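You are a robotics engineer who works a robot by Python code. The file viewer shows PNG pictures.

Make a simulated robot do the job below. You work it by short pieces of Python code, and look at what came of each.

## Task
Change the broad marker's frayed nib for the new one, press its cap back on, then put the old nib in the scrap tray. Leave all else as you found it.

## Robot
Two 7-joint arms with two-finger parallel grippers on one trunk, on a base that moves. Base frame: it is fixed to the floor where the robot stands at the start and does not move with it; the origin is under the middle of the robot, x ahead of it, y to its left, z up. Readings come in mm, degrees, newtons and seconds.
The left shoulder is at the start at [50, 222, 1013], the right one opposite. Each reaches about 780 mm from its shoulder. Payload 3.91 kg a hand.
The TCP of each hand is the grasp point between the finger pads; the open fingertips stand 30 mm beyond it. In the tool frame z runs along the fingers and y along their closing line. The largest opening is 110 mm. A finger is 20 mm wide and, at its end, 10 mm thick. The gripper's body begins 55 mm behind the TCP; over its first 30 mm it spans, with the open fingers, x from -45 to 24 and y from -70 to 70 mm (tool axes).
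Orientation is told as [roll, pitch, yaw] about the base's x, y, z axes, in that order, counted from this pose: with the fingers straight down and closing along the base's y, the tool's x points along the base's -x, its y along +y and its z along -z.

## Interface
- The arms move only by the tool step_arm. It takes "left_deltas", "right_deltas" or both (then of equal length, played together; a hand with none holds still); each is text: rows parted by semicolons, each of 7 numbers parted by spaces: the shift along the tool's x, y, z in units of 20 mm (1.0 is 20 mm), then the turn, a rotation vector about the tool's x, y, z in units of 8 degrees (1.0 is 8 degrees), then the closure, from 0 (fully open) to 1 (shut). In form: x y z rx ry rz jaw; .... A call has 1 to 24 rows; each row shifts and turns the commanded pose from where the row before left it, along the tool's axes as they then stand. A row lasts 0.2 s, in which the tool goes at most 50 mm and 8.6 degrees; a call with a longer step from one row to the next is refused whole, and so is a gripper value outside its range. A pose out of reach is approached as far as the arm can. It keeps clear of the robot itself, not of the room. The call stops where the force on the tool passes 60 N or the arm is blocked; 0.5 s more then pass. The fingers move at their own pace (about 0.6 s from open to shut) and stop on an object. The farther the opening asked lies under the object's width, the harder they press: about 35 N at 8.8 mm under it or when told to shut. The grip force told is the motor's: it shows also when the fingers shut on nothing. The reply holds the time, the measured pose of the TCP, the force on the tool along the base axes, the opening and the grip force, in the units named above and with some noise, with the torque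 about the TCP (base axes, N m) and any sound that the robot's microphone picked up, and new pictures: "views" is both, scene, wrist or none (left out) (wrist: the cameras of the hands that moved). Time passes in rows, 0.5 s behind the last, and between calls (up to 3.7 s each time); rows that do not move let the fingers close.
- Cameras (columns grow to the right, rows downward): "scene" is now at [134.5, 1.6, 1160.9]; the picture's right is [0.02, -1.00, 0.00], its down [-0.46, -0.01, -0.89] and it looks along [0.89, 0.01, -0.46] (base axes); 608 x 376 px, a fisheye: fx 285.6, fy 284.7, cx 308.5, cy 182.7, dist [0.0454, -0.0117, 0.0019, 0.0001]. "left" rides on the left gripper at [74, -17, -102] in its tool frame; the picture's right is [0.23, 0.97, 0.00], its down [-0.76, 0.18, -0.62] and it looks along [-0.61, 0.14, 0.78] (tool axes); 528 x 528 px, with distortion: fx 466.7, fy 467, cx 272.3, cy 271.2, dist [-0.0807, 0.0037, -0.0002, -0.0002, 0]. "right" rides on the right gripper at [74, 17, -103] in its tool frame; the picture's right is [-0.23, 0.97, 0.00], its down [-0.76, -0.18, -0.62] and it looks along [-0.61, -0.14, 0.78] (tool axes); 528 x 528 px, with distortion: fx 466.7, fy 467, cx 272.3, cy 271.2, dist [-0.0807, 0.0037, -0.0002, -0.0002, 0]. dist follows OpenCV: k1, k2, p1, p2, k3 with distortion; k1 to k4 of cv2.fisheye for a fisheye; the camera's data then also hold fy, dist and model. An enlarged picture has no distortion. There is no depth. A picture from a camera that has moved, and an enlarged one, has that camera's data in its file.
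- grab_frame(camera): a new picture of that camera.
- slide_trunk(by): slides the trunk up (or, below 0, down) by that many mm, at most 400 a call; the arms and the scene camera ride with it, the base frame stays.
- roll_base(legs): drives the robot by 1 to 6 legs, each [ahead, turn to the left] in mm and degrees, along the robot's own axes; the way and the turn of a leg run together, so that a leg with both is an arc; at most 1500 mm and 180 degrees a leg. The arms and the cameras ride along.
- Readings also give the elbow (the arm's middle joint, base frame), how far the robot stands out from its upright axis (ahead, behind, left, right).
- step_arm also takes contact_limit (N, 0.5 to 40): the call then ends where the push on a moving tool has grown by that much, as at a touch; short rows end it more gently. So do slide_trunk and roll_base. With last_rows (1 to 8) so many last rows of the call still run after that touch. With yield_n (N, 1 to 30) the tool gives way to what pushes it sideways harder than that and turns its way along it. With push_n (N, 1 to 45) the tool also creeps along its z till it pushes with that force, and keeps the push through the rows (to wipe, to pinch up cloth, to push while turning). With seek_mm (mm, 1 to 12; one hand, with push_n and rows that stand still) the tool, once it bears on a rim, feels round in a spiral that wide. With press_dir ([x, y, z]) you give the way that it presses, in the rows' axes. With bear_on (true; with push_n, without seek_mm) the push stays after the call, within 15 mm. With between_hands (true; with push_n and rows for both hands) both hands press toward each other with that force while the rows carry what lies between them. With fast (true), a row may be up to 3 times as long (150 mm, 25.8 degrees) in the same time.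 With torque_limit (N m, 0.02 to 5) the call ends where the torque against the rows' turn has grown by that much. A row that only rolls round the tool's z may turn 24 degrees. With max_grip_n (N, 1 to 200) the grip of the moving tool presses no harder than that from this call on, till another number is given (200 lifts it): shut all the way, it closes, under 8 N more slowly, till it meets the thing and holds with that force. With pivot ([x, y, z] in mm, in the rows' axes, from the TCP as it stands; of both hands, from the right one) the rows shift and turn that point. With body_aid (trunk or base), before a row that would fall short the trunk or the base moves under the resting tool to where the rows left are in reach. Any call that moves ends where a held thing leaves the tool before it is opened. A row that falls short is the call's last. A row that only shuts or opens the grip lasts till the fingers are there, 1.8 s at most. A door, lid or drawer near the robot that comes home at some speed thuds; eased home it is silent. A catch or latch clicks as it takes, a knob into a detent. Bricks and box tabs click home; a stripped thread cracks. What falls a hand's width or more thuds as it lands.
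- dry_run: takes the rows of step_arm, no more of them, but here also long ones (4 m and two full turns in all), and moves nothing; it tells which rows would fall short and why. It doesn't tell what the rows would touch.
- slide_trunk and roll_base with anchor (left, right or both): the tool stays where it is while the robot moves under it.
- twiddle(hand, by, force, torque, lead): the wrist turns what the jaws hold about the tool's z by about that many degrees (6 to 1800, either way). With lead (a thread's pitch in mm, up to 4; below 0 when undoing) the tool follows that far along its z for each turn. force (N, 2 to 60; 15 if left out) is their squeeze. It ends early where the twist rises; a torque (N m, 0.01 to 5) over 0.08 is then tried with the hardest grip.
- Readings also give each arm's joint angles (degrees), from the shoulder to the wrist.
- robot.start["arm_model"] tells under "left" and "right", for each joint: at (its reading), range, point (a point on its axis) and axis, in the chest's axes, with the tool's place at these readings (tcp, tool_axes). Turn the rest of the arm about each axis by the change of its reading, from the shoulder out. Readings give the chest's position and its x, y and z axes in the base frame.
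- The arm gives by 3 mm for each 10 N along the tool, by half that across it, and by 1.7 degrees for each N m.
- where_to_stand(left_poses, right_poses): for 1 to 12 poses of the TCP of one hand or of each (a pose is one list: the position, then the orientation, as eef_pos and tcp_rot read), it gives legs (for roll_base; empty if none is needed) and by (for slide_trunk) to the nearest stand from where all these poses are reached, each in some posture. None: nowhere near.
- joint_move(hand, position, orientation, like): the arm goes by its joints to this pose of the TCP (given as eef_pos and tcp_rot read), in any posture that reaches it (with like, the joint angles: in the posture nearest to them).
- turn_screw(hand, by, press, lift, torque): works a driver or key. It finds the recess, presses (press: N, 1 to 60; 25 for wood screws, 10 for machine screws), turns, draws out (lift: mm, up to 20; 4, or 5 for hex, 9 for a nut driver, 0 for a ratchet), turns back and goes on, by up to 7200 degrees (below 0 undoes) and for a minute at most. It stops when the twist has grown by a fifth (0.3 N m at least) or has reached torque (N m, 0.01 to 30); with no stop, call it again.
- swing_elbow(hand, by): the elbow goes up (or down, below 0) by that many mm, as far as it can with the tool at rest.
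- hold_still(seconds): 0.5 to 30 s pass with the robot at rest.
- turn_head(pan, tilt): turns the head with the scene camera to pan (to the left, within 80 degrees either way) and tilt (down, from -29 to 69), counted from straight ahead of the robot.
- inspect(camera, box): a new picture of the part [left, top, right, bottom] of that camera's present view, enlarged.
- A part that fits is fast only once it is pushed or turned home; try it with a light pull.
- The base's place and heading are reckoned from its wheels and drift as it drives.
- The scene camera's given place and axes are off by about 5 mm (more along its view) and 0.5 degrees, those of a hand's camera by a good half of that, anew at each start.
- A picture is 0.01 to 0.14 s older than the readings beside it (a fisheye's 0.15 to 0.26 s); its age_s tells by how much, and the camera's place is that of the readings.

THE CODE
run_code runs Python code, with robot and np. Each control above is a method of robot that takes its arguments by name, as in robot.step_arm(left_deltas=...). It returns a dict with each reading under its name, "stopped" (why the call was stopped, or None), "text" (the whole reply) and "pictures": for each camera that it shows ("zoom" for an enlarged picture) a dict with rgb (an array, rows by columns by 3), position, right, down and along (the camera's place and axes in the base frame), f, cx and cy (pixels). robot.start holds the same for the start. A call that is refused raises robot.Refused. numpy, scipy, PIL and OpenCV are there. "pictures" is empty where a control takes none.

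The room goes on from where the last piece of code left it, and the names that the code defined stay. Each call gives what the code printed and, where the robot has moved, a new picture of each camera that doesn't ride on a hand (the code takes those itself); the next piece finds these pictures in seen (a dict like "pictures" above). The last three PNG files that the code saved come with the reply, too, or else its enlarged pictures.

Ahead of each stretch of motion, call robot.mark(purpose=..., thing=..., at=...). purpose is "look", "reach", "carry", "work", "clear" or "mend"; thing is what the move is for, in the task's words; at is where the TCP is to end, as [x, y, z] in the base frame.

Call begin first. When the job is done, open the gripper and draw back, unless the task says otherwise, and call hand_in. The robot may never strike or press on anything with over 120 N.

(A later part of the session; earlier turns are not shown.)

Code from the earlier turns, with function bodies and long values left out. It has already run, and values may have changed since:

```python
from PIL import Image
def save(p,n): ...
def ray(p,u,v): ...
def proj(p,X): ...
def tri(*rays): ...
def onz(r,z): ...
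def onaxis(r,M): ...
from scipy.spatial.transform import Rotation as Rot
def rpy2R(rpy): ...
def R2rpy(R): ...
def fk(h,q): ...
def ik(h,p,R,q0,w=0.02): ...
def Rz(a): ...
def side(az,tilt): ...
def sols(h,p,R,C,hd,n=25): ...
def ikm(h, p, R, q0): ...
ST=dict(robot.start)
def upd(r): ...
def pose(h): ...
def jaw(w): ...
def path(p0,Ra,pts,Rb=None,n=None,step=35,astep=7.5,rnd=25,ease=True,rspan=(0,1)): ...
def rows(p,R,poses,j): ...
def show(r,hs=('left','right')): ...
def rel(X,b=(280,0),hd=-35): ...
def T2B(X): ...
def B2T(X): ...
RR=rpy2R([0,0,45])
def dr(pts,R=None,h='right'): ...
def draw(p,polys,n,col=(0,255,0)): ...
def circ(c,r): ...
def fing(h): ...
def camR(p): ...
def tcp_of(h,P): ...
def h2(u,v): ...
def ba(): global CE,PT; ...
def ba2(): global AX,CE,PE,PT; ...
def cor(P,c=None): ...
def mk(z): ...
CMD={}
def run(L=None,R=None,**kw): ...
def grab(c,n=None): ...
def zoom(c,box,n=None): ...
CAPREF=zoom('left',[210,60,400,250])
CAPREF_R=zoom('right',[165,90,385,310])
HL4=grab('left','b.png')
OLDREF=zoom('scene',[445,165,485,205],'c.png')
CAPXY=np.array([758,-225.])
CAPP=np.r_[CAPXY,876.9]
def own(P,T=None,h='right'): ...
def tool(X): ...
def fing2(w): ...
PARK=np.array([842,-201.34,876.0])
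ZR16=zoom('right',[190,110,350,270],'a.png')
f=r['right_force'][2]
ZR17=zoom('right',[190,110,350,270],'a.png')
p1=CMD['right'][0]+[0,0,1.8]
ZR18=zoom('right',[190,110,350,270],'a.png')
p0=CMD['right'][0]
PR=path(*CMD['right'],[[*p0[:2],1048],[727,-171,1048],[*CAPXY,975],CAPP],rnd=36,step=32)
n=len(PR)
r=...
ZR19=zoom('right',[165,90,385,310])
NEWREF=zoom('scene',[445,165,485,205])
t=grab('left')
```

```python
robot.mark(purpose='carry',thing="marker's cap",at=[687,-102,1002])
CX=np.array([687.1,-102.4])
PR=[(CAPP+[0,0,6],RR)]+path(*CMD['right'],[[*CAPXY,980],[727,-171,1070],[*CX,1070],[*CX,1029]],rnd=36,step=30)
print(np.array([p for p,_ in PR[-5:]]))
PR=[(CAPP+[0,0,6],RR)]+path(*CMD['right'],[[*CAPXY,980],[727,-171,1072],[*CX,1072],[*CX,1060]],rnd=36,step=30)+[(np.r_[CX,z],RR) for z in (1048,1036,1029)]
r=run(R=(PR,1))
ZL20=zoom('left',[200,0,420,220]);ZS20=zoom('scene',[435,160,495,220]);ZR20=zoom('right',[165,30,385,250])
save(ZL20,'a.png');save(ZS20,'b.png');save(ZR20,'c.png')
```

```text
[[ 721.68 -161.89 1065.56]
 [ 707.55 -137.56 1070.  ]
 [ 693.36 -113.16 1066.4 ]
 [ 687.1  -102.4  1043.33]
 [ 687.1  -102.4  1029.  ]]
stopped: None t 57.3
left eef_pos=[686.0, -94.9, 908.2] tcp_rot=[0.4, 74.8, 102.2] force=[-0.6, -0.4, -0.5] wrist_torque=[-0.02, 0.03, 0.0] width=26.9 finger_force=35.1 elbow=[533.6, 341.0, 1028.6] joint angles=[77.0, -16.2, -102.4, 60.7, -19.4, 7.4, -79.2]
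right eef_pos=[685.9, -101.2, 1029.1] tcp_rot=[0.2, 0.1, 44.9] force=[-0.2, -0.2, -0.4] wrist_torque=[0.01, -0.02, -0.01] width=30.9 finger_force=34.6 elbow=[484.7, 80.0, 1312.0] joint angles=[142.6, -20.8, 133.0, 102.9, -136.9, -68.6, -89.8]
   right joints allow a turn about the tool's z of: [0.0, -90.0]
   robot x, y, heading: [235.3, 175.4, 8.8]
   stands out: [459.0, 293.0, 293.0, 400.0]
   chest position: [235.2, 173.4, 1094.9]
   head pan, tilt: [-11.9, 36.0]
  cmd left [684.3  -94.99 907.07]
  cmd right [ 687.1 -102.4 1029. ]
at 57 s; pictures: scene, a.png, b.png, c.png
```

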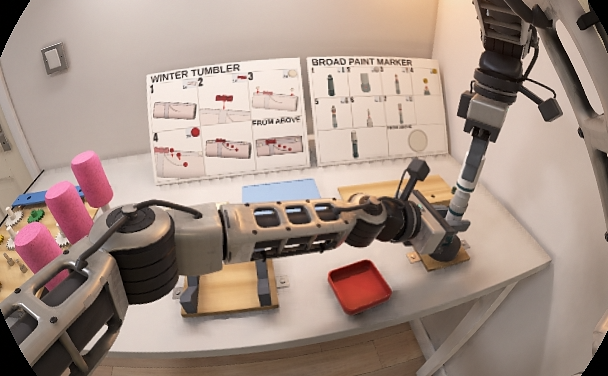

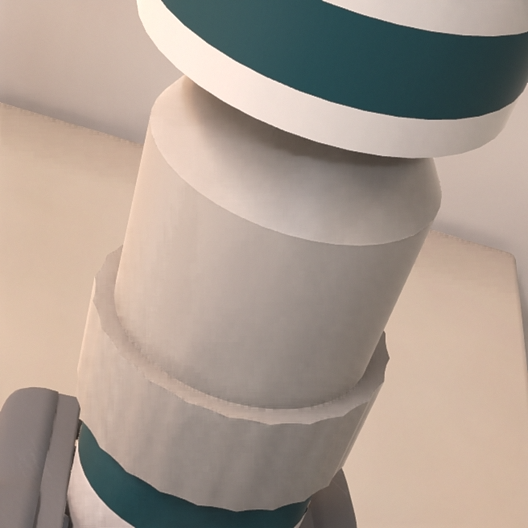

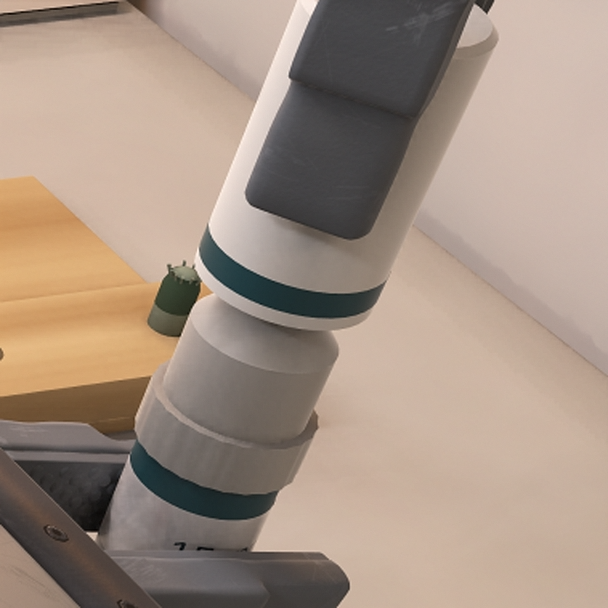

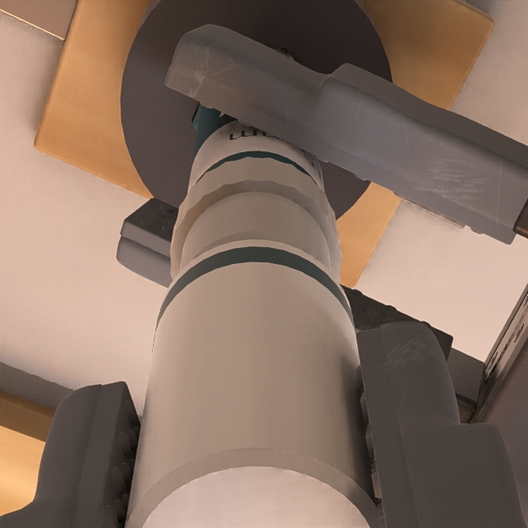

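```python
def bear(Q,a,b):
    o,d1=ray(Q,*a);_,d2=ray(Q,*b);d=d1[:2]/np.linalg.norm(d1[:2])+d2[:2]/np.linalg.norm(d2[:2]);d/=np.linalg.norm(d)
    return np.r_[o[:2],0],np.r_[d,0]
S20=cor(ZS20);A20=own(ZR20);L20=cor(ZL20)
c=tri(bear(S20,(200,242),(384,286)),bear(A20,(148,380),(356,335)));m=tri(bear(S20,(176,345),(323,385)),bear(A20,(181,262),(332,262)))
print(c,m,m[0]-c[0])
print(tri(bear(S20,(176,345),(323,385)),bear(L20,(133,205),(405,295))))
cy=[circ([*m[0][:2],971.3],15.9),circ([*m[0][:2],962.5],13.2),circ([*m[0][:2],945],13.2)]
draw(S20,cy,'a.png');draw(A20,cy,'b.png');draw(L20,cy,'c.png')
```

```text
(array([ 687.6, -101.9,    0. ]), [0.0, 0.0]) (array([ 687.1, -102. ,    0. ]), [0.0, 0.0]) [-0.5 -0.1  0. ]
(array([ 686.7, -101.7,    0. ]), [0.0, 0.0])
at 57 s; pictures: a.png, b.png, c.png
```

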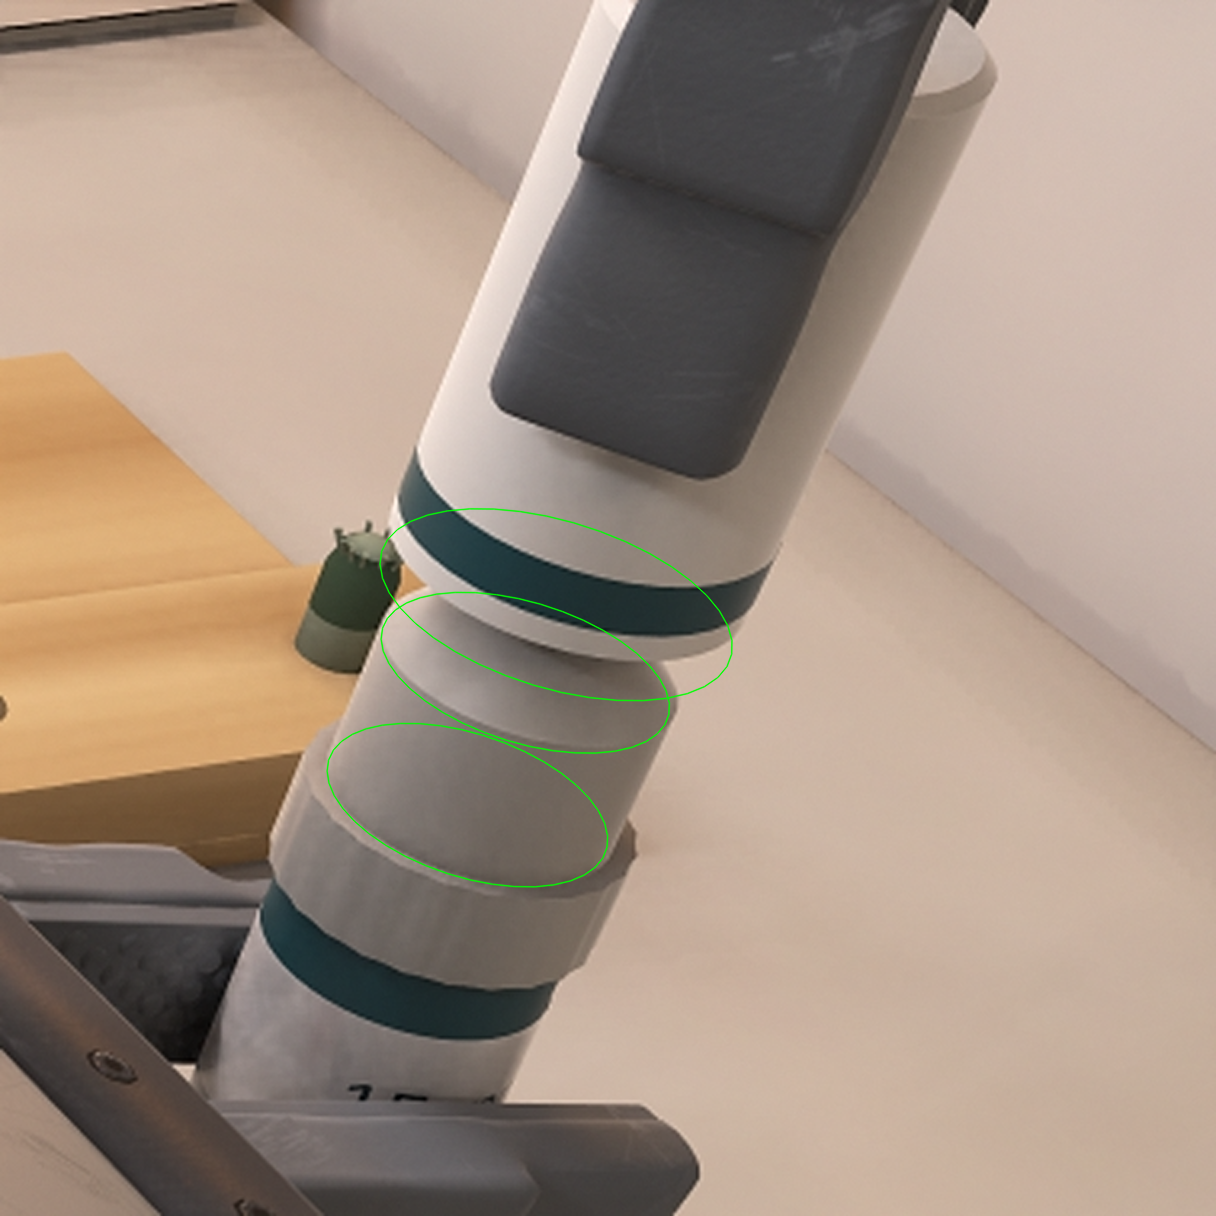

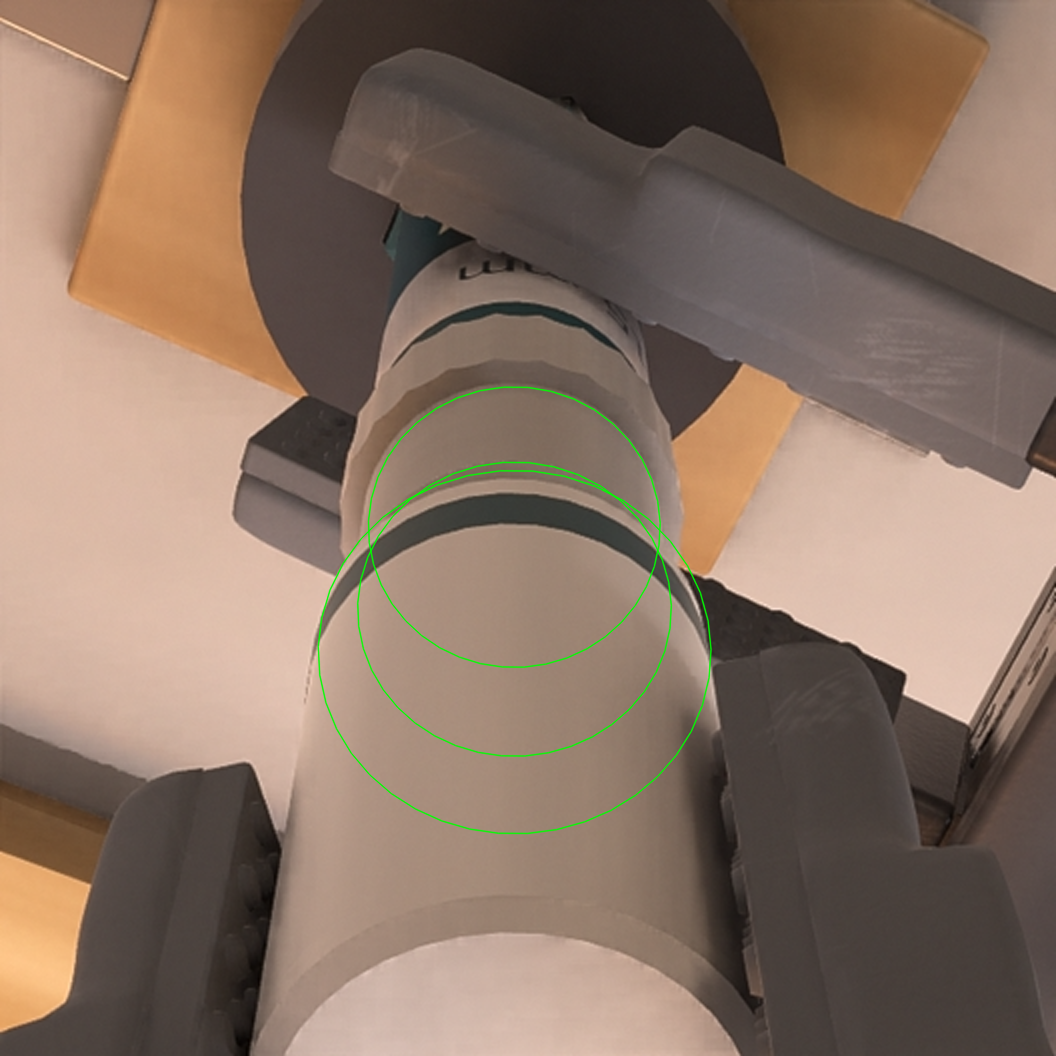

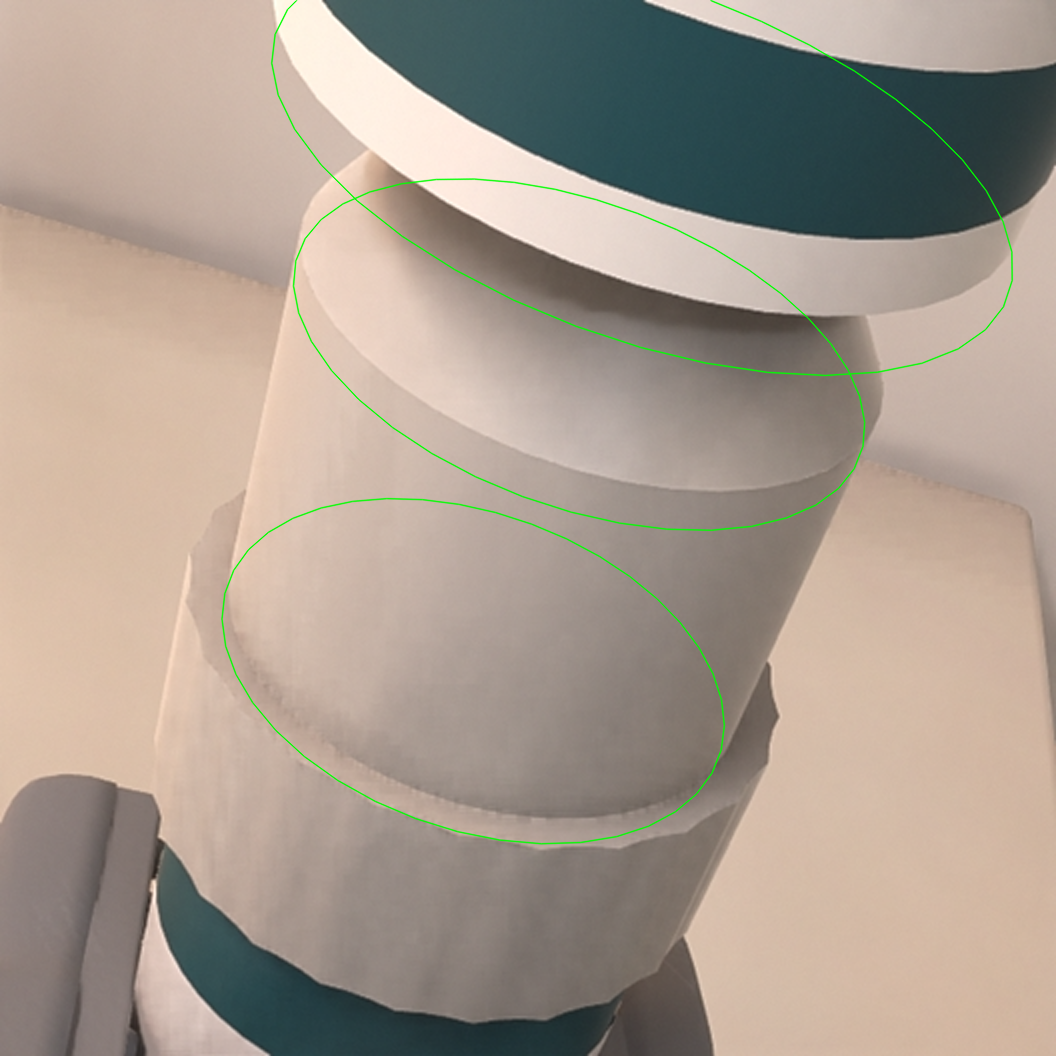

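```python
robot.mark(purpose='work',thing="marker's cap",at=[687,-102,1001])
CX=np.array([686.7,-102.5])
r=run(R=([(np.r_[CX,z],RR) for z in (1025,1020,1015,1010,1006,1003,1000,997,994,992,990)],1),contact_limit=32)
ZL21=zoom('left',[210,60,400,250]);Image.fromarray(np.hstack([CAPREF['rgb'],ZL21['rgb']])).save('a.png')
ZR21=zoom('right',[165,90,385,310]);Image.fromarray(np.hstack([ZR19['rgb'],ZR21['rgb']])).save('b.png')
```

```text
stopped: None t 59.7
left eef_pos=[685.3, -94.1, 906.9] tcp_rot=[-0.1, 74.9, 102.0] force=[1.6, -0.9, -8.3] wrist_torque=[-0.05, 0.01, -0.01] width=26.9 finger_force=35.0 elbow=[532.3, 340.0, 1024.8] joint angles=[76.4, -16.3, -102.2, 60.3, -19.7, 7.5, -79.6]
right eef_pos=[686.6, -101.9, 1002.4] tcp_rot=[0.1, 0.1, 44.9] force=[-2.4, 0.9, 22.4] wrist_torque=[0.04, 0.31, -0.01] width=30.9 finger_force=34.5 elbow=[493.5, 76.2, 1310.3] joint angles=[141.3, -19.2, 136.2, 105.0, -136.2, -63.2, -90.0]
   right joints allow a turn about the tool's z of: [0.0, -90.0]
   robot x, y, heading: [235.3, 175.4, 8.8]
   stands out: [458.0, 293.0, 293.0, 400.0]
   chest position: [232.9, 174.3, 1096.6]
   head pan, tilt: [-11.9, 36.0]
   heard: snap
  cmd left [684.3  -94.99 907.07]
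  cmd right [ 686.7 -102.5  990. ]
at 60 s; pictures: scene, a.png, b.png
```

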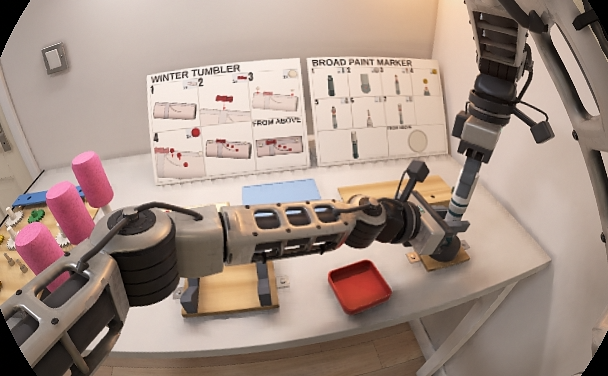

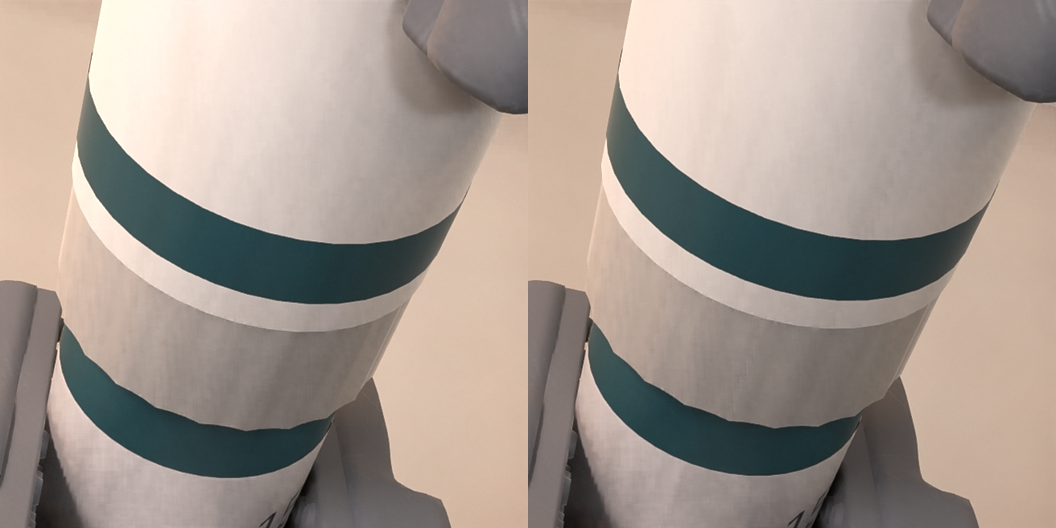

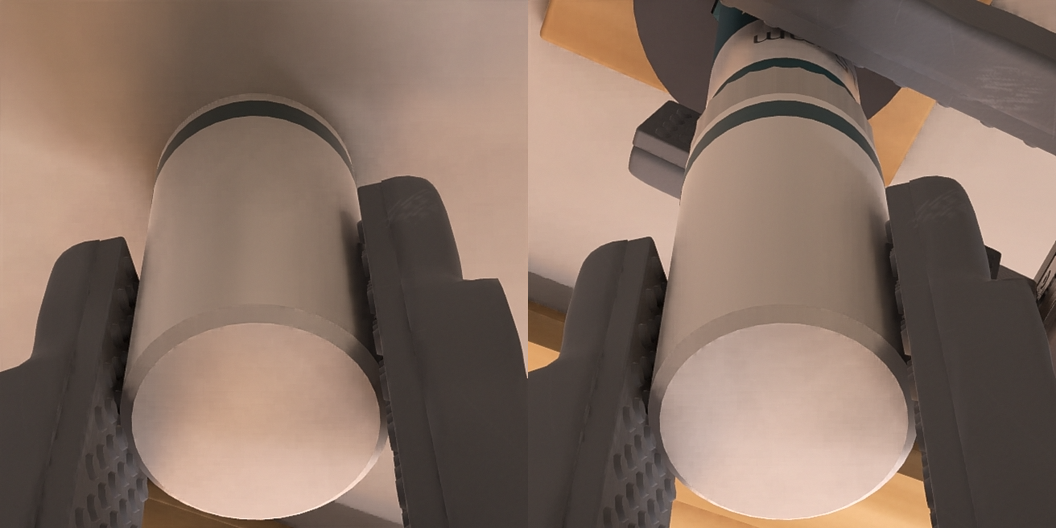

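```python
r=run(R=([(np.r_[CX,z],RR) for z in (996,1001,1004,1005.8)],1))
ZL22=zoom('left',[210,60,400,250]);Image.fromarray(np.hstack([CAPREF['rgb'],ZL22['rgb']])).save('a.png')
St=zoom('scene',[315,245,405,325],'b.png')
```

```text
stopped: None t 60.8
left eef_pos=[686.4, -95.5, 909.8] tcp_rot=[0.1, 75.0, 102.1] force=[0.2, 1.8, 3.2] wrist_torque=[-0.03, -0.01, 0.04] width=26.9 finger_force=35.9 elbow=[535.1, 343.5, 1028.5] joint angles=[77.1, -16.1, -102.2, 61.0, -19.4, 7.3, -79.2]
right eef_pos=[686.2, -102.0, 1005.9] tcp_rot=[0.2, 0.2, 44.9] force=[0.4, -1.7, -4.6] wrist_torque=[-0.09, 0.01, 0.01] width=30.9 finger_force=35.2 elbow=[493.5, 76.7, 1309.5] joint angles=[141.7, -19.6, 135.7, 104.9, -136.4, -64.0, -89.9]
   right joints allow a turn about the tool's z of: [0.0, -90.0]
   robot x, y, heading: [235.4, 175.4, 8.8]
   stands out: [459.0, 293.0, 293.0, 400.0]
   chest position: [234.9, 175.3, 1095.1]
   head pan, tilt: [-11.9, 36.0]
  cmd left [684.3  -94.99 907.07]
  cmd right [ 686.7 -102.5 1005.8]
at 61 s; pictures: scene, a.png, b.png
```

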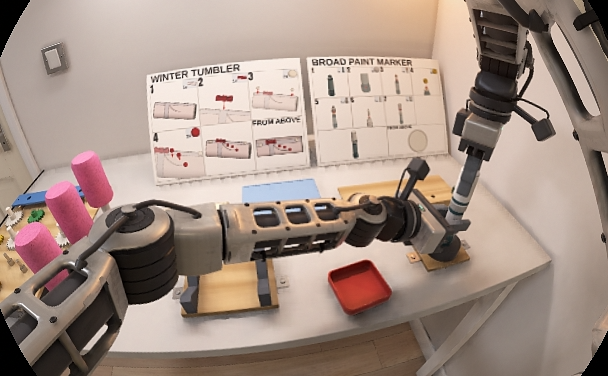

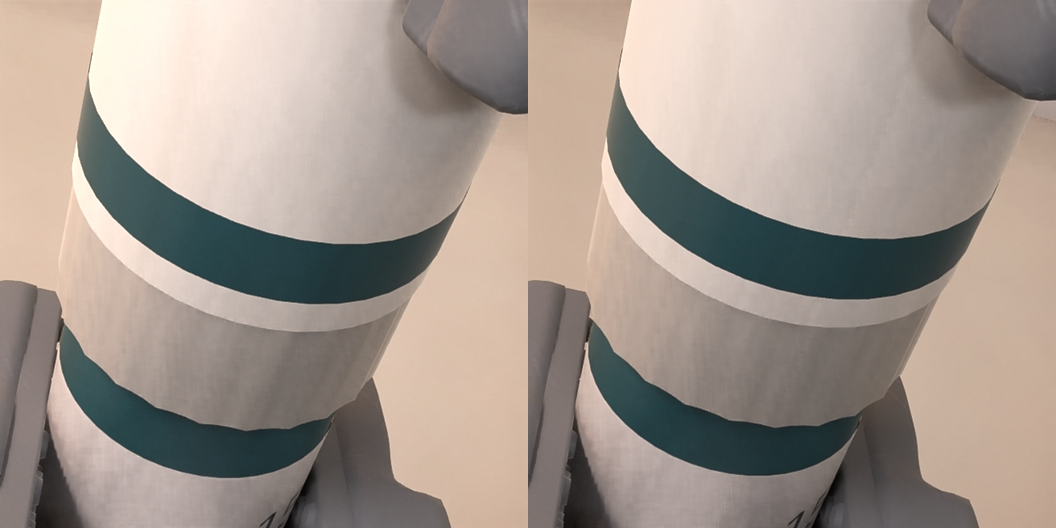

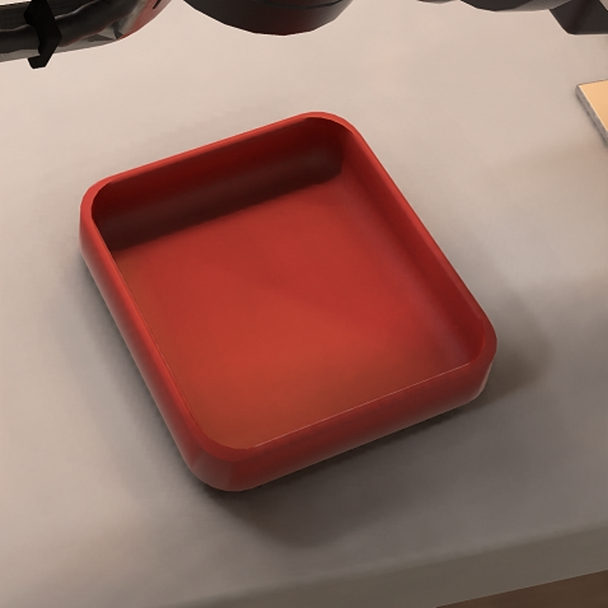

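```python
GO=PARK+[-0.6,-0.6,0]
pl,Rl=CMD['left'];pl1=pl-[0,0,1.3]
pr1=np.r_[CX,1002.6]
PR=path(pr1,RR,[[*CX,1066],[770,-155,1055],[*GO[:2],960],GO+[0,0,10]],rnd=26,step=32)+[(GO,RR)]
n=len(PR)
PL=path(pl1,Rl,[pl1-Rl[:,2]*80,[655,105,990]],side(-78,30),n=n,rnd=35,rspan=(.3,1))
jr=[1,jaw(52)]+[jaw(52)]*4+list(np.linspace(jaw(52),jaw(26),n-4))+[1]
jl=[1,jaw(56)]+[jaw(56)]*4+list(np.linspace(jaw(56),jaw(80),n-4))+[jaw(80)]
Rs=([(pr1,RR)]*2+PR+PR[-1:],jr);Ls=([(pl1,Rl)]*2+PL+PL[-1:],jl)
print(np.array([p for p,_ in PR[:4]]))
d=robot.dry_run(left_deltas=rows(*CMD['left'],*Ls),right_deltas=rows(*CMD['right'],*Rs))['text'];print(d);assert d.startswith('every')
robot.mark(purpose='clear',thing='broad marker',at=[655,105,990])
r=run((Ls[0][:2],jl[:2]),(Rs[0][:2],jr[:2]))
assert r['right_width']>48 and r['left_width']>50
robot.mark(purpose='reach',thing='old nib',at=GO.round().tolist())
r=run((Ls[0][2:],jl[2:]),(Rs[0][2:],jr[2:]),max_grip_n=17)
ZR23=zoom('right',[190,110,350,270],'a.png');ZS23=zoom('scene',[400,150,520,270],'b.png');zoom('scene',[0,130,160,290],'c.png')
TR=np.mean([onz(ray(cor(St),*uv),841) for uv in ((92,190),(335,115),(493,358),(215,455))],axis=0);print('tray',TR)
```

```text
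[[ 686.7  -102.5  1018.44]
 [ 687.83 -103.21 1050.01]
 [ 709.37 -116.79 1063.01]
 [ 736.01 -133.58 1059.49]]
every row is in reach
stopped: None t 61.7
left eef_pos=[685.9, -95.1, 906.2] tcp_rot=[0.0, 75.2, 102.0] force=[-0.4, -0.8, 0.5] wrist_torque=[0.03, -0.02, 0.01] width=56.0 finger_force=0.0 elbow=[535.6, 341.6, 1024.1] joint angles=[76.3, -16.2, -102.0, 60.5, -19.8, 7.5, -79.7]
right eef_pos=[687.7, -102.0, 1004.6] tcp_rot=[0.1, 0.2, 44.9] force=[0.7, 0.2, 0.5] wrist_torque=[0.02, 0.01, -0.03] width=51.7 finger_force=0.1 elbow=[493.3, 76.8, 1306.9] joint angles=[141.5, -19.6, 135.8, 104.9, -136.2, -63.8, -90.0]
   left joints allow a turn about the tool's z of: [130.0, -320.0]
   right joints allow a turn about the tool's z of: [0.0, -90.0]
   robot x, y, heading: [235.4, 175.4, 8.8]
   stands out: [459.0, 293.0, 293.0, 400.0]
   chest position: [234.9, 175.3, 1095.2]
   head pan, tilt: [-11.9, 36.0]
  cmd left [684.3  -94.99 905.77]
  cmd right [ 686.7 -102.5 1002.6]
stopped: None t 65.7
left eef_pos=[655.9, 104.5, 991.2] tcp_rot=[-0.1, 59.8, 102.1] force=[0.3, 0.4, -0.5] wrist_torque=[0.03, -0.02, 0.02] width=80.1 finger_force=0.0 elbow=[511.1, 503.8, 1205.2] joint angles=[114.6, 15.1, -119.5, 103.3, -10.4, 9.2, -63.9]
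right eef_pos=[842.2, -201.7, 876.5] tcp_rot=[0.4, 0.1, 45.0] force=[0.5, 0.4, 0.0] wrist_torque=[-0.01, 0.01, 0.0] width=8.5 finger_force=22.6 elbow=[613.3, -43.9, 1140.0] joint angles=[101.3, 6.7, 124.2, 48.1, -123.3, -73.2, -82.6]
   left joints allow a turn about the tool's z of: [160.0, -310.0]
   right joints allow a turn about the tool's z of: [250.0, -90.0]
   robot x, y, heading: [235.3, 175.4, 8.8]
   stands out: [598.0, 293.0, 346.0, 521.0]
   chest position: [236.4, 174.2, 1094.4]
   head pan, tilt: [-11.9, 36.0]
  cmd left [655. 105. 990.]
  cmd right [ 841.4  -201.94  876.  ]
tray [618.4   78.03 841.  ]
at 66 s; pictures: scene, a.png, b.png, c.png
```

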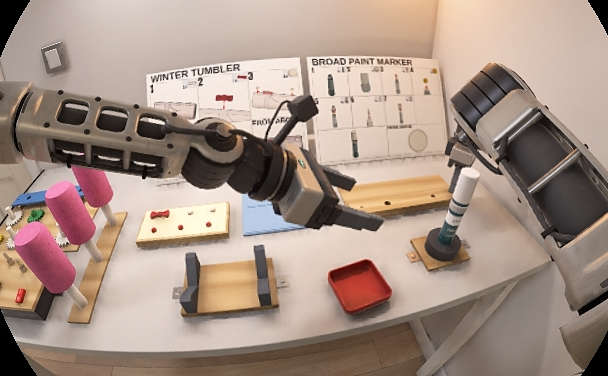

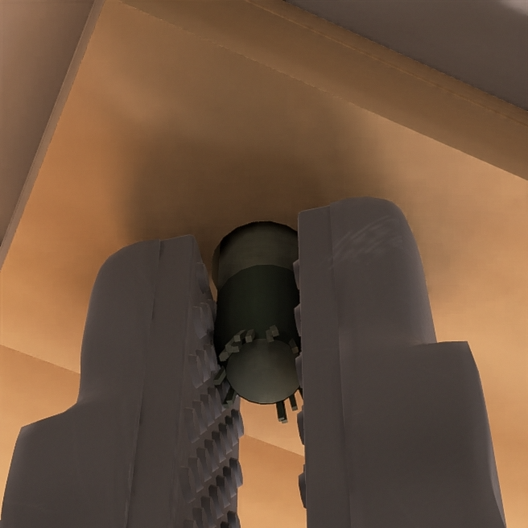

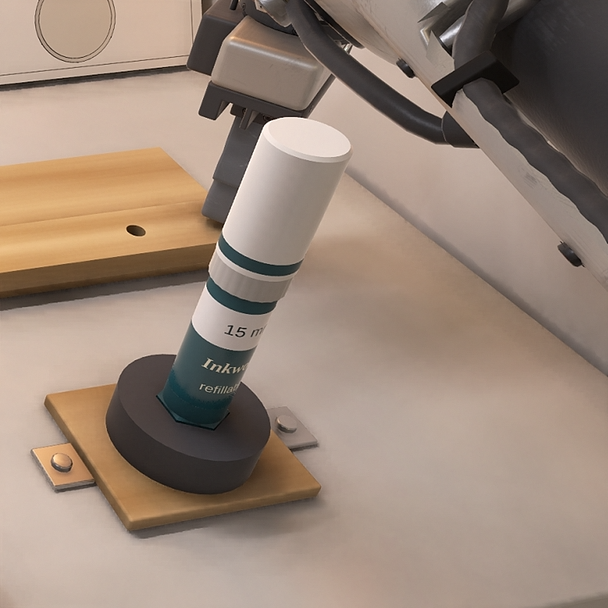

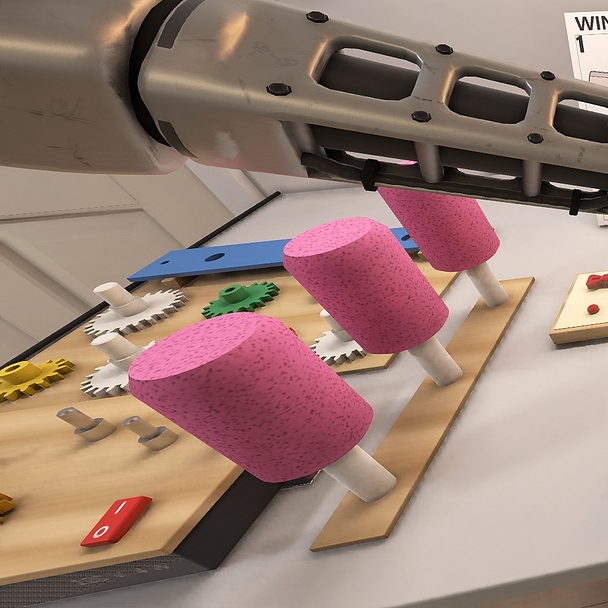

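```python
B0=np.array([235.3,175.4,0]);h0=8.8
def arc(s,a,t=1):
    th=np.radians(a*t);c=s*t*np.sinc(th/2/np.pi)
    return B0+Rz(h0+a*t/2)@[c,0,0],h0+a*t
LIFT=np.array([790,-160,985.])
for s,a in ((0,0),(-80,15),(-100,20),(-120,16),(-130,20),(-140,24),(-160,18)):
    B1,h1=arc(s,a);eq=lambda X:B0+Rz(h0-h1)@(np.array(X)-B1)
    pts=[GO+[0,0,50],LIFT,eq([*TR[:2],940]),eq([*TR[:2],868]),eq([*TR[:2],1000])]
    q,e,m=ikm('right',Rz(-h0)@(pts[3]-B0-[0,0,1094]),rpy2R([0,0,36]),np.array(ST['right_joint angles']))
    sw=[(arc(s,a,t)[0]+Rz(a*t)@(LIFT-B0))[:2].round() for t in (.25,.5,.75,1)]
    print(s,a,pts[3].round(),round(e),round(m),dr(pts)[:110],sw)
```

```text
0 0 [618.  78. 868.] 118 0 right hand would fall short: row 3, 4, 5 (row 3: the arm would meet the robot's body; short by 159.0 mm and 0. [array([ 790., -160.]), array([ 790., -160.]), array([ 790., -160.]), array([ 790., -160.])]
-80 15 [660. -16. 868.] 31 0 right hand would fall short: row 3, 4, 5 (row 3: the arm would meet the robot's body; short by 56.0 mm and 0.0 [array([ 791., -127.]), array([790., -93.]), array([787., -60.]), array([781., -27.])]
-100 20 [661. -49. 868.] 4 0 right hand would fall short: row 3, 4, 5 (row 3: the arm would meet the robot's body; short by 31.0 mm and 0.0 [array([ 793., -115.]), array([791., -70.]), array([786., -26.]), array([777.,  18.])]
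-120 16 [696. -22. 868.] 13 0 right hand would fall short: row 3, 4, 5 (row 3: the arm would meet the robot's body; short by 45.0 mm and 0.0 [array([ 783., -126.]), array([773., -93.]), array([761., -60.]), array([746., -29.])]
-130 20 [691. -50. 868.] 0 0 right hand would fall short: row 3, 4, 5 (row 3: the arm would meet the robot's body; short by 19.0 mm and 0.0 [array([ 785., -117.]), array([777., -74.]), array([765., -32.]), array([749.,   8.])]
-140 24 [684. -77. 868.] 0 2 every row is in reach [array([ 788., -107.]), array([780., -55.]), array([767.,  -4.]), array([749.,  45.])]
-160 18 [729. -36. 868.] 0 0 right hand would fall short: row 3, 4, 5 (row 3: the arm would meet the robot's body; short by 6.0 mm and 0.0  [array([ 775., -123.]), array([758., -87.]), array([738., -53.]), array([715., -21.])]
at 66 s; pictures: scene
```

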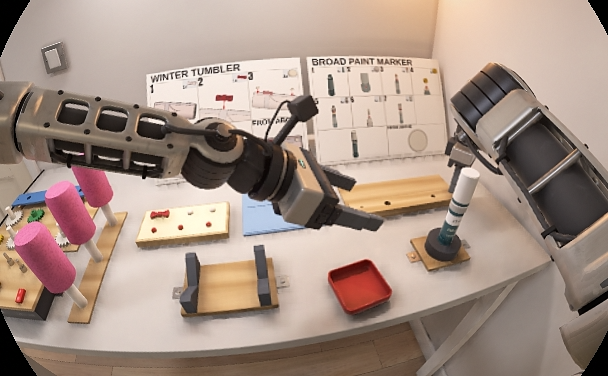

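```python
robot.mark(purpose='carry',thing='old nib',at=[618,78,871])
PR=[(GO+[0,0,6],RR)]+path(GO+[0,0,6],RR,[GO+[0,0,55],LIFT],rnd=25,step=28)
r=run(R=(PR,1))
assert not r['stopped'] and r['right_width']>6
r=upd(robot.roll_base(legs=[[-165,26]]));show(r)
CMD['right']=pose('right');CMD['left']=pose('left')
S24=grab('scene');uv=proj(cor(S24),TR);print(uv)
St2=zoom('scene',[uv[0]-50,uv[1]-50,uv[0]+50,uv[1]+50],'a.png');grab('right','b.png');
```

```text
stopped: None t 67.7
left eef_pos=[656.0, 104.5, 991.2] tcp_rot=[-0.1, 59.8, 102.2] force=[0.6, 0.2, 0.3] wrist_torque=[-0.01, -0.03, -0.02] width=80.1 finger_force=0.0 elbow=[511.1, 503.8, 1205.2] joint angles=[114.5, 15.1, -119.5, 103.3, -10.4, 9.1, -64.0]
right eef_pos=[790.6, -159.1, 985.7] tcp_rot=[0.4, 0.1, 45.0] force=[-0.2, 0.2, 0.1] wrist_torque=[-0.01, 0.06, 0.01] width=8.4 finger_force=21.9 elbow=[575.5, 24.9, 1228.4] joint angles=[119.0, -7.9, 120.5, 72.3, -126.1, -77.4, -88.9]
   right joints allow a turn about the tool's z of: [260.0, -90.0]
   robot x, y, heading: [235.4, 175.4, 8.8]
   stands out: [553.0, 293.0, 346.0, 472.0]
   chest position: [236.5, 174.2, 1094.8]
   head pan, tilt: [-11.9, 36.0]
  cmd left [655. 105. 990.]
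  cmd right [ 790. -160.  985.]
stopped: None t 69.7
left eef_pos=[489.2, 240.2, 990.3] tcp_rot=[-0.2, 59.8, 128.7] force=[-0.7, 0.5, 0.3] wrist_torque=[0.01, -0.01, 0.04] width=80.1 finger_force=0.0 elbow=[179.9, 532.8, 1206.8] joint angles=[114.5, 15.2, -119.5, 103.3, -10.4, 9.1, -63.9]
right eef_pos=[727.4, 63.2, 986.4] tcp_rot=[0.4, 0.0, 71.7] force=[0.2, 0.3, -0.3] wrist_torque=[-0.01, 0.0, 0.0] width=8.4 finger_force=22.7 elbow=[453.1, 135.0, 1227.6] joint angles=[118.8, -7.8, 120.4, 72.2, -126.0, -77.5, -88.8]
   robot x, y, heading: [80.4, 112.6, 35.2]
   stands out: [553.0, 293.0, 346.0, 473.0]
   chest position: [80.3, 113.9, 1094.5]
   head pan, tilt: [-11.9, 36.0]
[438.7  238.97]
at 70 s; pictures: scene, a.png, b.png
```

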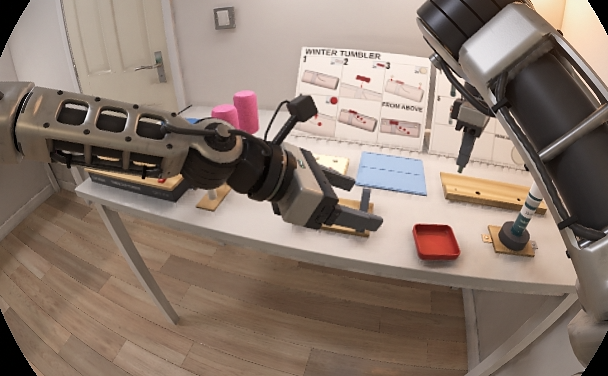

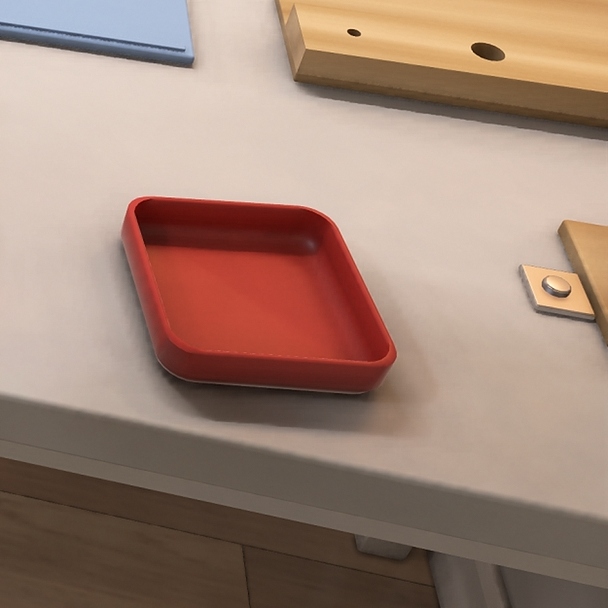

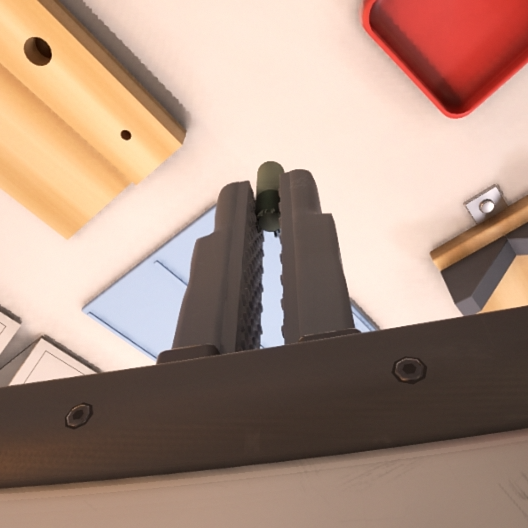

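```python
H24=grab('right');A24=own(H24);S24=cor(St2)
c1=tri(ray(A24,457,116),ray(S24,133,199));c2=tri(ray(A24,364,20),ray(S24,324,211));print(c1,c2)
zr=(c1[0][2]+c2[0][2])/2
TR2=np.mean([onz(ray(S24,*uv),zr) for uv in ((133,199),(324,211),(393,360),(174,349))],axis=0);print(TR2)
p0,Rc=CMD['right']
RT=rpy2R([0,0,71.7])@Rot.from_euler('y',-30,degrees=True).as_matrix();print(RT[:,2])
hz=RT[:,2]*[1,1,0];hz/=np.linalg.norm(hz)
bot=np.r_[TR2[:2],821+2.5]+hz*15;GT=bot-RT[:,2]*49;print(GT)
PR=path(p0,Rc,[GT+[0,0,60],GT+[0,0,8]],RT,rnd=30,step=28,rspan=(0,.8))
d=robot.dry_run(right_deltas=rows(p0,Rc,PR+[(GT-[0,0,4],RT),(GT+[0,0,130],RT)],1))['text'];print(d)
assert d.startswith('every') and np.linalg.norm(TR2-TR)<15
robot.mark(purpose='carry',thing='old nib',at=GT.round().tolist())
r=run(R=(PR,1))
r=run(R=(path(*CMD['right'],[GT-[0,0,3]],n=6,ease=False),1),contact_limit=2.5)
grab('right','a.png');zoom('scene',[388,180,488,280],'b.png');
```

```text
(array([644.7, 129.4, 838.9]), [1.1, 1.1]) (array([668.6,  56.3, 839.9]), [0.5, 0.5])
[619.08  81.75 839.4 ]
[ 0.16  0.47 -0.87]
[616.09  72.73 865.94]
every row is in reach
stopped: None t 71.8
left eef_pos=[490.1, 239.7, 992.2] tcp_rot=[-0.2, 59.8, 128.7] force=[0.2, -0.1, 0.4] wrist_torque=[-0.02, -0.01, -0.01] width=80.1 finger_force=0.1 elbow=[179.4, 530.0, 1206.2] joint angles=[114.7, 15.2, -119.5, 103.3, -10.3, 9.2, -63.8]
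right eef_pos=[614.9, 73.1, 873.4] tcp_rot=[0.1, -30.1, 71.4] force=[-0.9, -0.8, 0.2] wrist_torque=[0.01, -0.01, 0.0] width=8.4 finger_force=23.1 elbow=[445.6, 123.1, 1251.0] joint angles=[124.0, -6.6, 136.3, 116.8, -83.0, -62.2, -140.1]
   right joints allow a turn about the tool's z of: [310.0, -30.0]
   robot x, y, heading: [80.1, 112.4, 35.2]
   stands out: [461.0, 293.0, 346.0, 448.0]
   chest position: [80.4, 113.8, 1092.8]
   head pan, tilt: [-11.9, 36.0]
  cmd left [489.2 240.2 990.3]
  cmd right [616.09  72.73 873.94]
stopped: stopped in row 4 (right hand): the force on the tool changed by as much as was asked; the commanded pose now lies on the row's line, as far along as the tool got t 73.1
left eef_pos=[490.2, 239.8, 992.0] tcp_rot=[-0.2, 59.8, 128.7] force=[0.1, 0.5, 0.6] wrist_torque=[0.01, -0.01, 0.03] width=80.1 finger_force=0.1 elbow=[177.6, 531.0, 1204.6] joint angles=[114.5, 15.2, -119.5, 103.3, -10.4, 9.1, -63.9]
right eef_pos=[616.1, 73.3, 869.4] tcp_rot=[0.1, -30.1, 71.4] force=[0.1, 0.6, 1.3] wrist_torque=[-0.01, -0.05, 0.0] width=8.4 finger_force=22.5 elbow=[446.5, 125.4, 1245.1] joint angles=[123.1, -6.6, 136.4, 116.5, -82.2, -62.3, -140.5]
   right joints allow a turn about the tool's z of: [310.0, -30.0]
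   robot x, y, heading: [80.1, 112.4, 35.3]
   stands out: [462.0, 293.0, 346.0, 448.0]
   chest position: [80.6, 114.4, 1094.3]
   head pan, tilt: [-11.9, 36.0]
   stopped in row 4 (right hand): the force on the tool changed by as much as was asked; the commanded pose now lies on the row's line, as far along as the tool got
  cmd left [489.2 240.2 990.3]
  cmd right [616.09  72.73 862.94]
at 73 s; pictures: scene, a.png, b.png
```

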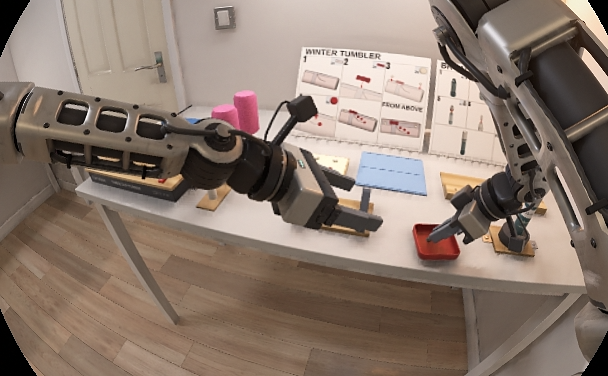

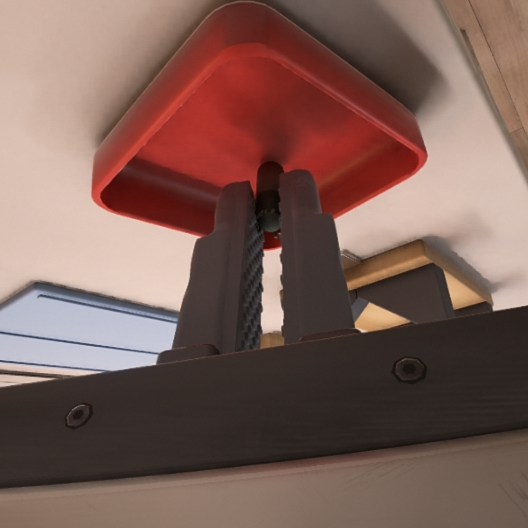

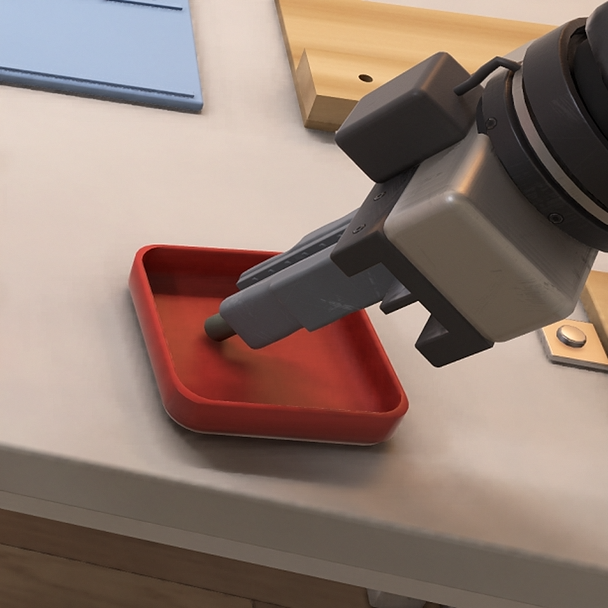

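```python
p0=np.array([616.1,72.9,869.3]);CMD['right']=(p0,RT)
E=np.array([590,55,1030.])
robot.mark(purpose='clear',thing='old nib',at=E.tolist())
PR=path(p0,RT,[p0+[0,0,70],E],rnd=30,step=30);n=len(PR)
js=[jaw(26)]*3+list(np.linspace(jaw(34),jaw(80),n-2))
d=robot.dry_run(right_deltas=rows(p0,RT,[(p0,RT)]+PR,js))['text'];print(d);assert d.startswith('every')
r=run(R=([(p0,RT)]+PR,js))
zoom('scene',[388,180,488,280],'a.png');zoom('scene',[470,160,570,260],'b.png');grab('left','c.png');
```

```text
every row is in reach
stopped: None t 75.3
left eef_pos=[490.2, 239.8, 992.2] tcp_rot=[-0.2, 59.8, 128.7] force=[0.4, 0.6, 0.2] wrist_torque=[0.02, -0.01, 0.0] width=80.1 finger_force=0.0 elbow=[178.3, 533.0, 1208.6] joint angles=[114.6, 15.2, -119.5, 103.3, -10.4, 9.2, -63.9]
right eef_pos=[588.9, 54.1, 1029.8] tcp_rot=[-0.3, -30.1, 71.5] force=[0.0, 0.8, 0.7] wrist_torque=[0.03, 0.02, -0.01] width=79.5 finger_force=0.1 elbow=[356.5, 122.6, 1319.4] joint angles=[143.8, -17.5, 121.8, 120.6, -105.3, -75.4, -123.4]
   right joints allow a turn about the tool's z of: [60.0, -70.0]
   robot x, y, heading: [80.1, 112.4, 35.2]
   stands out: [462.0, 293.0, 346.0, 440.0]
   chest position: [80.6, 114.4, 1094.0]
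   head pan, tilt: [-11.9, 36.0]
  cmd left [489.2 240.2 990.3]
  cmd right [ 590.   55. 1030.]
at 75 s; pictures: scene, a.png, b.png, c.png
```

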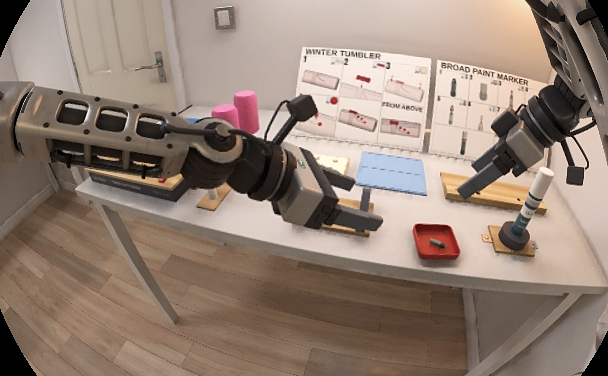

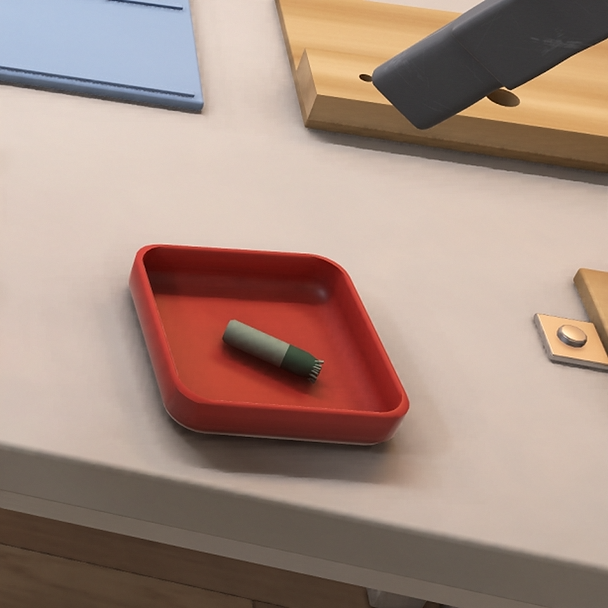

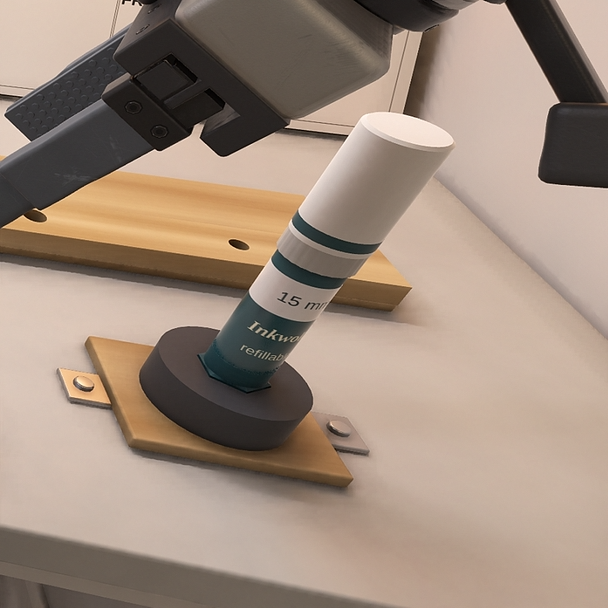

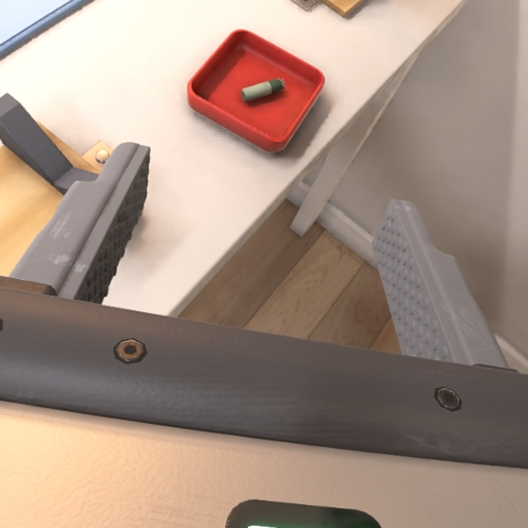

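Request:
hand_in()

```text
Handed in.
```

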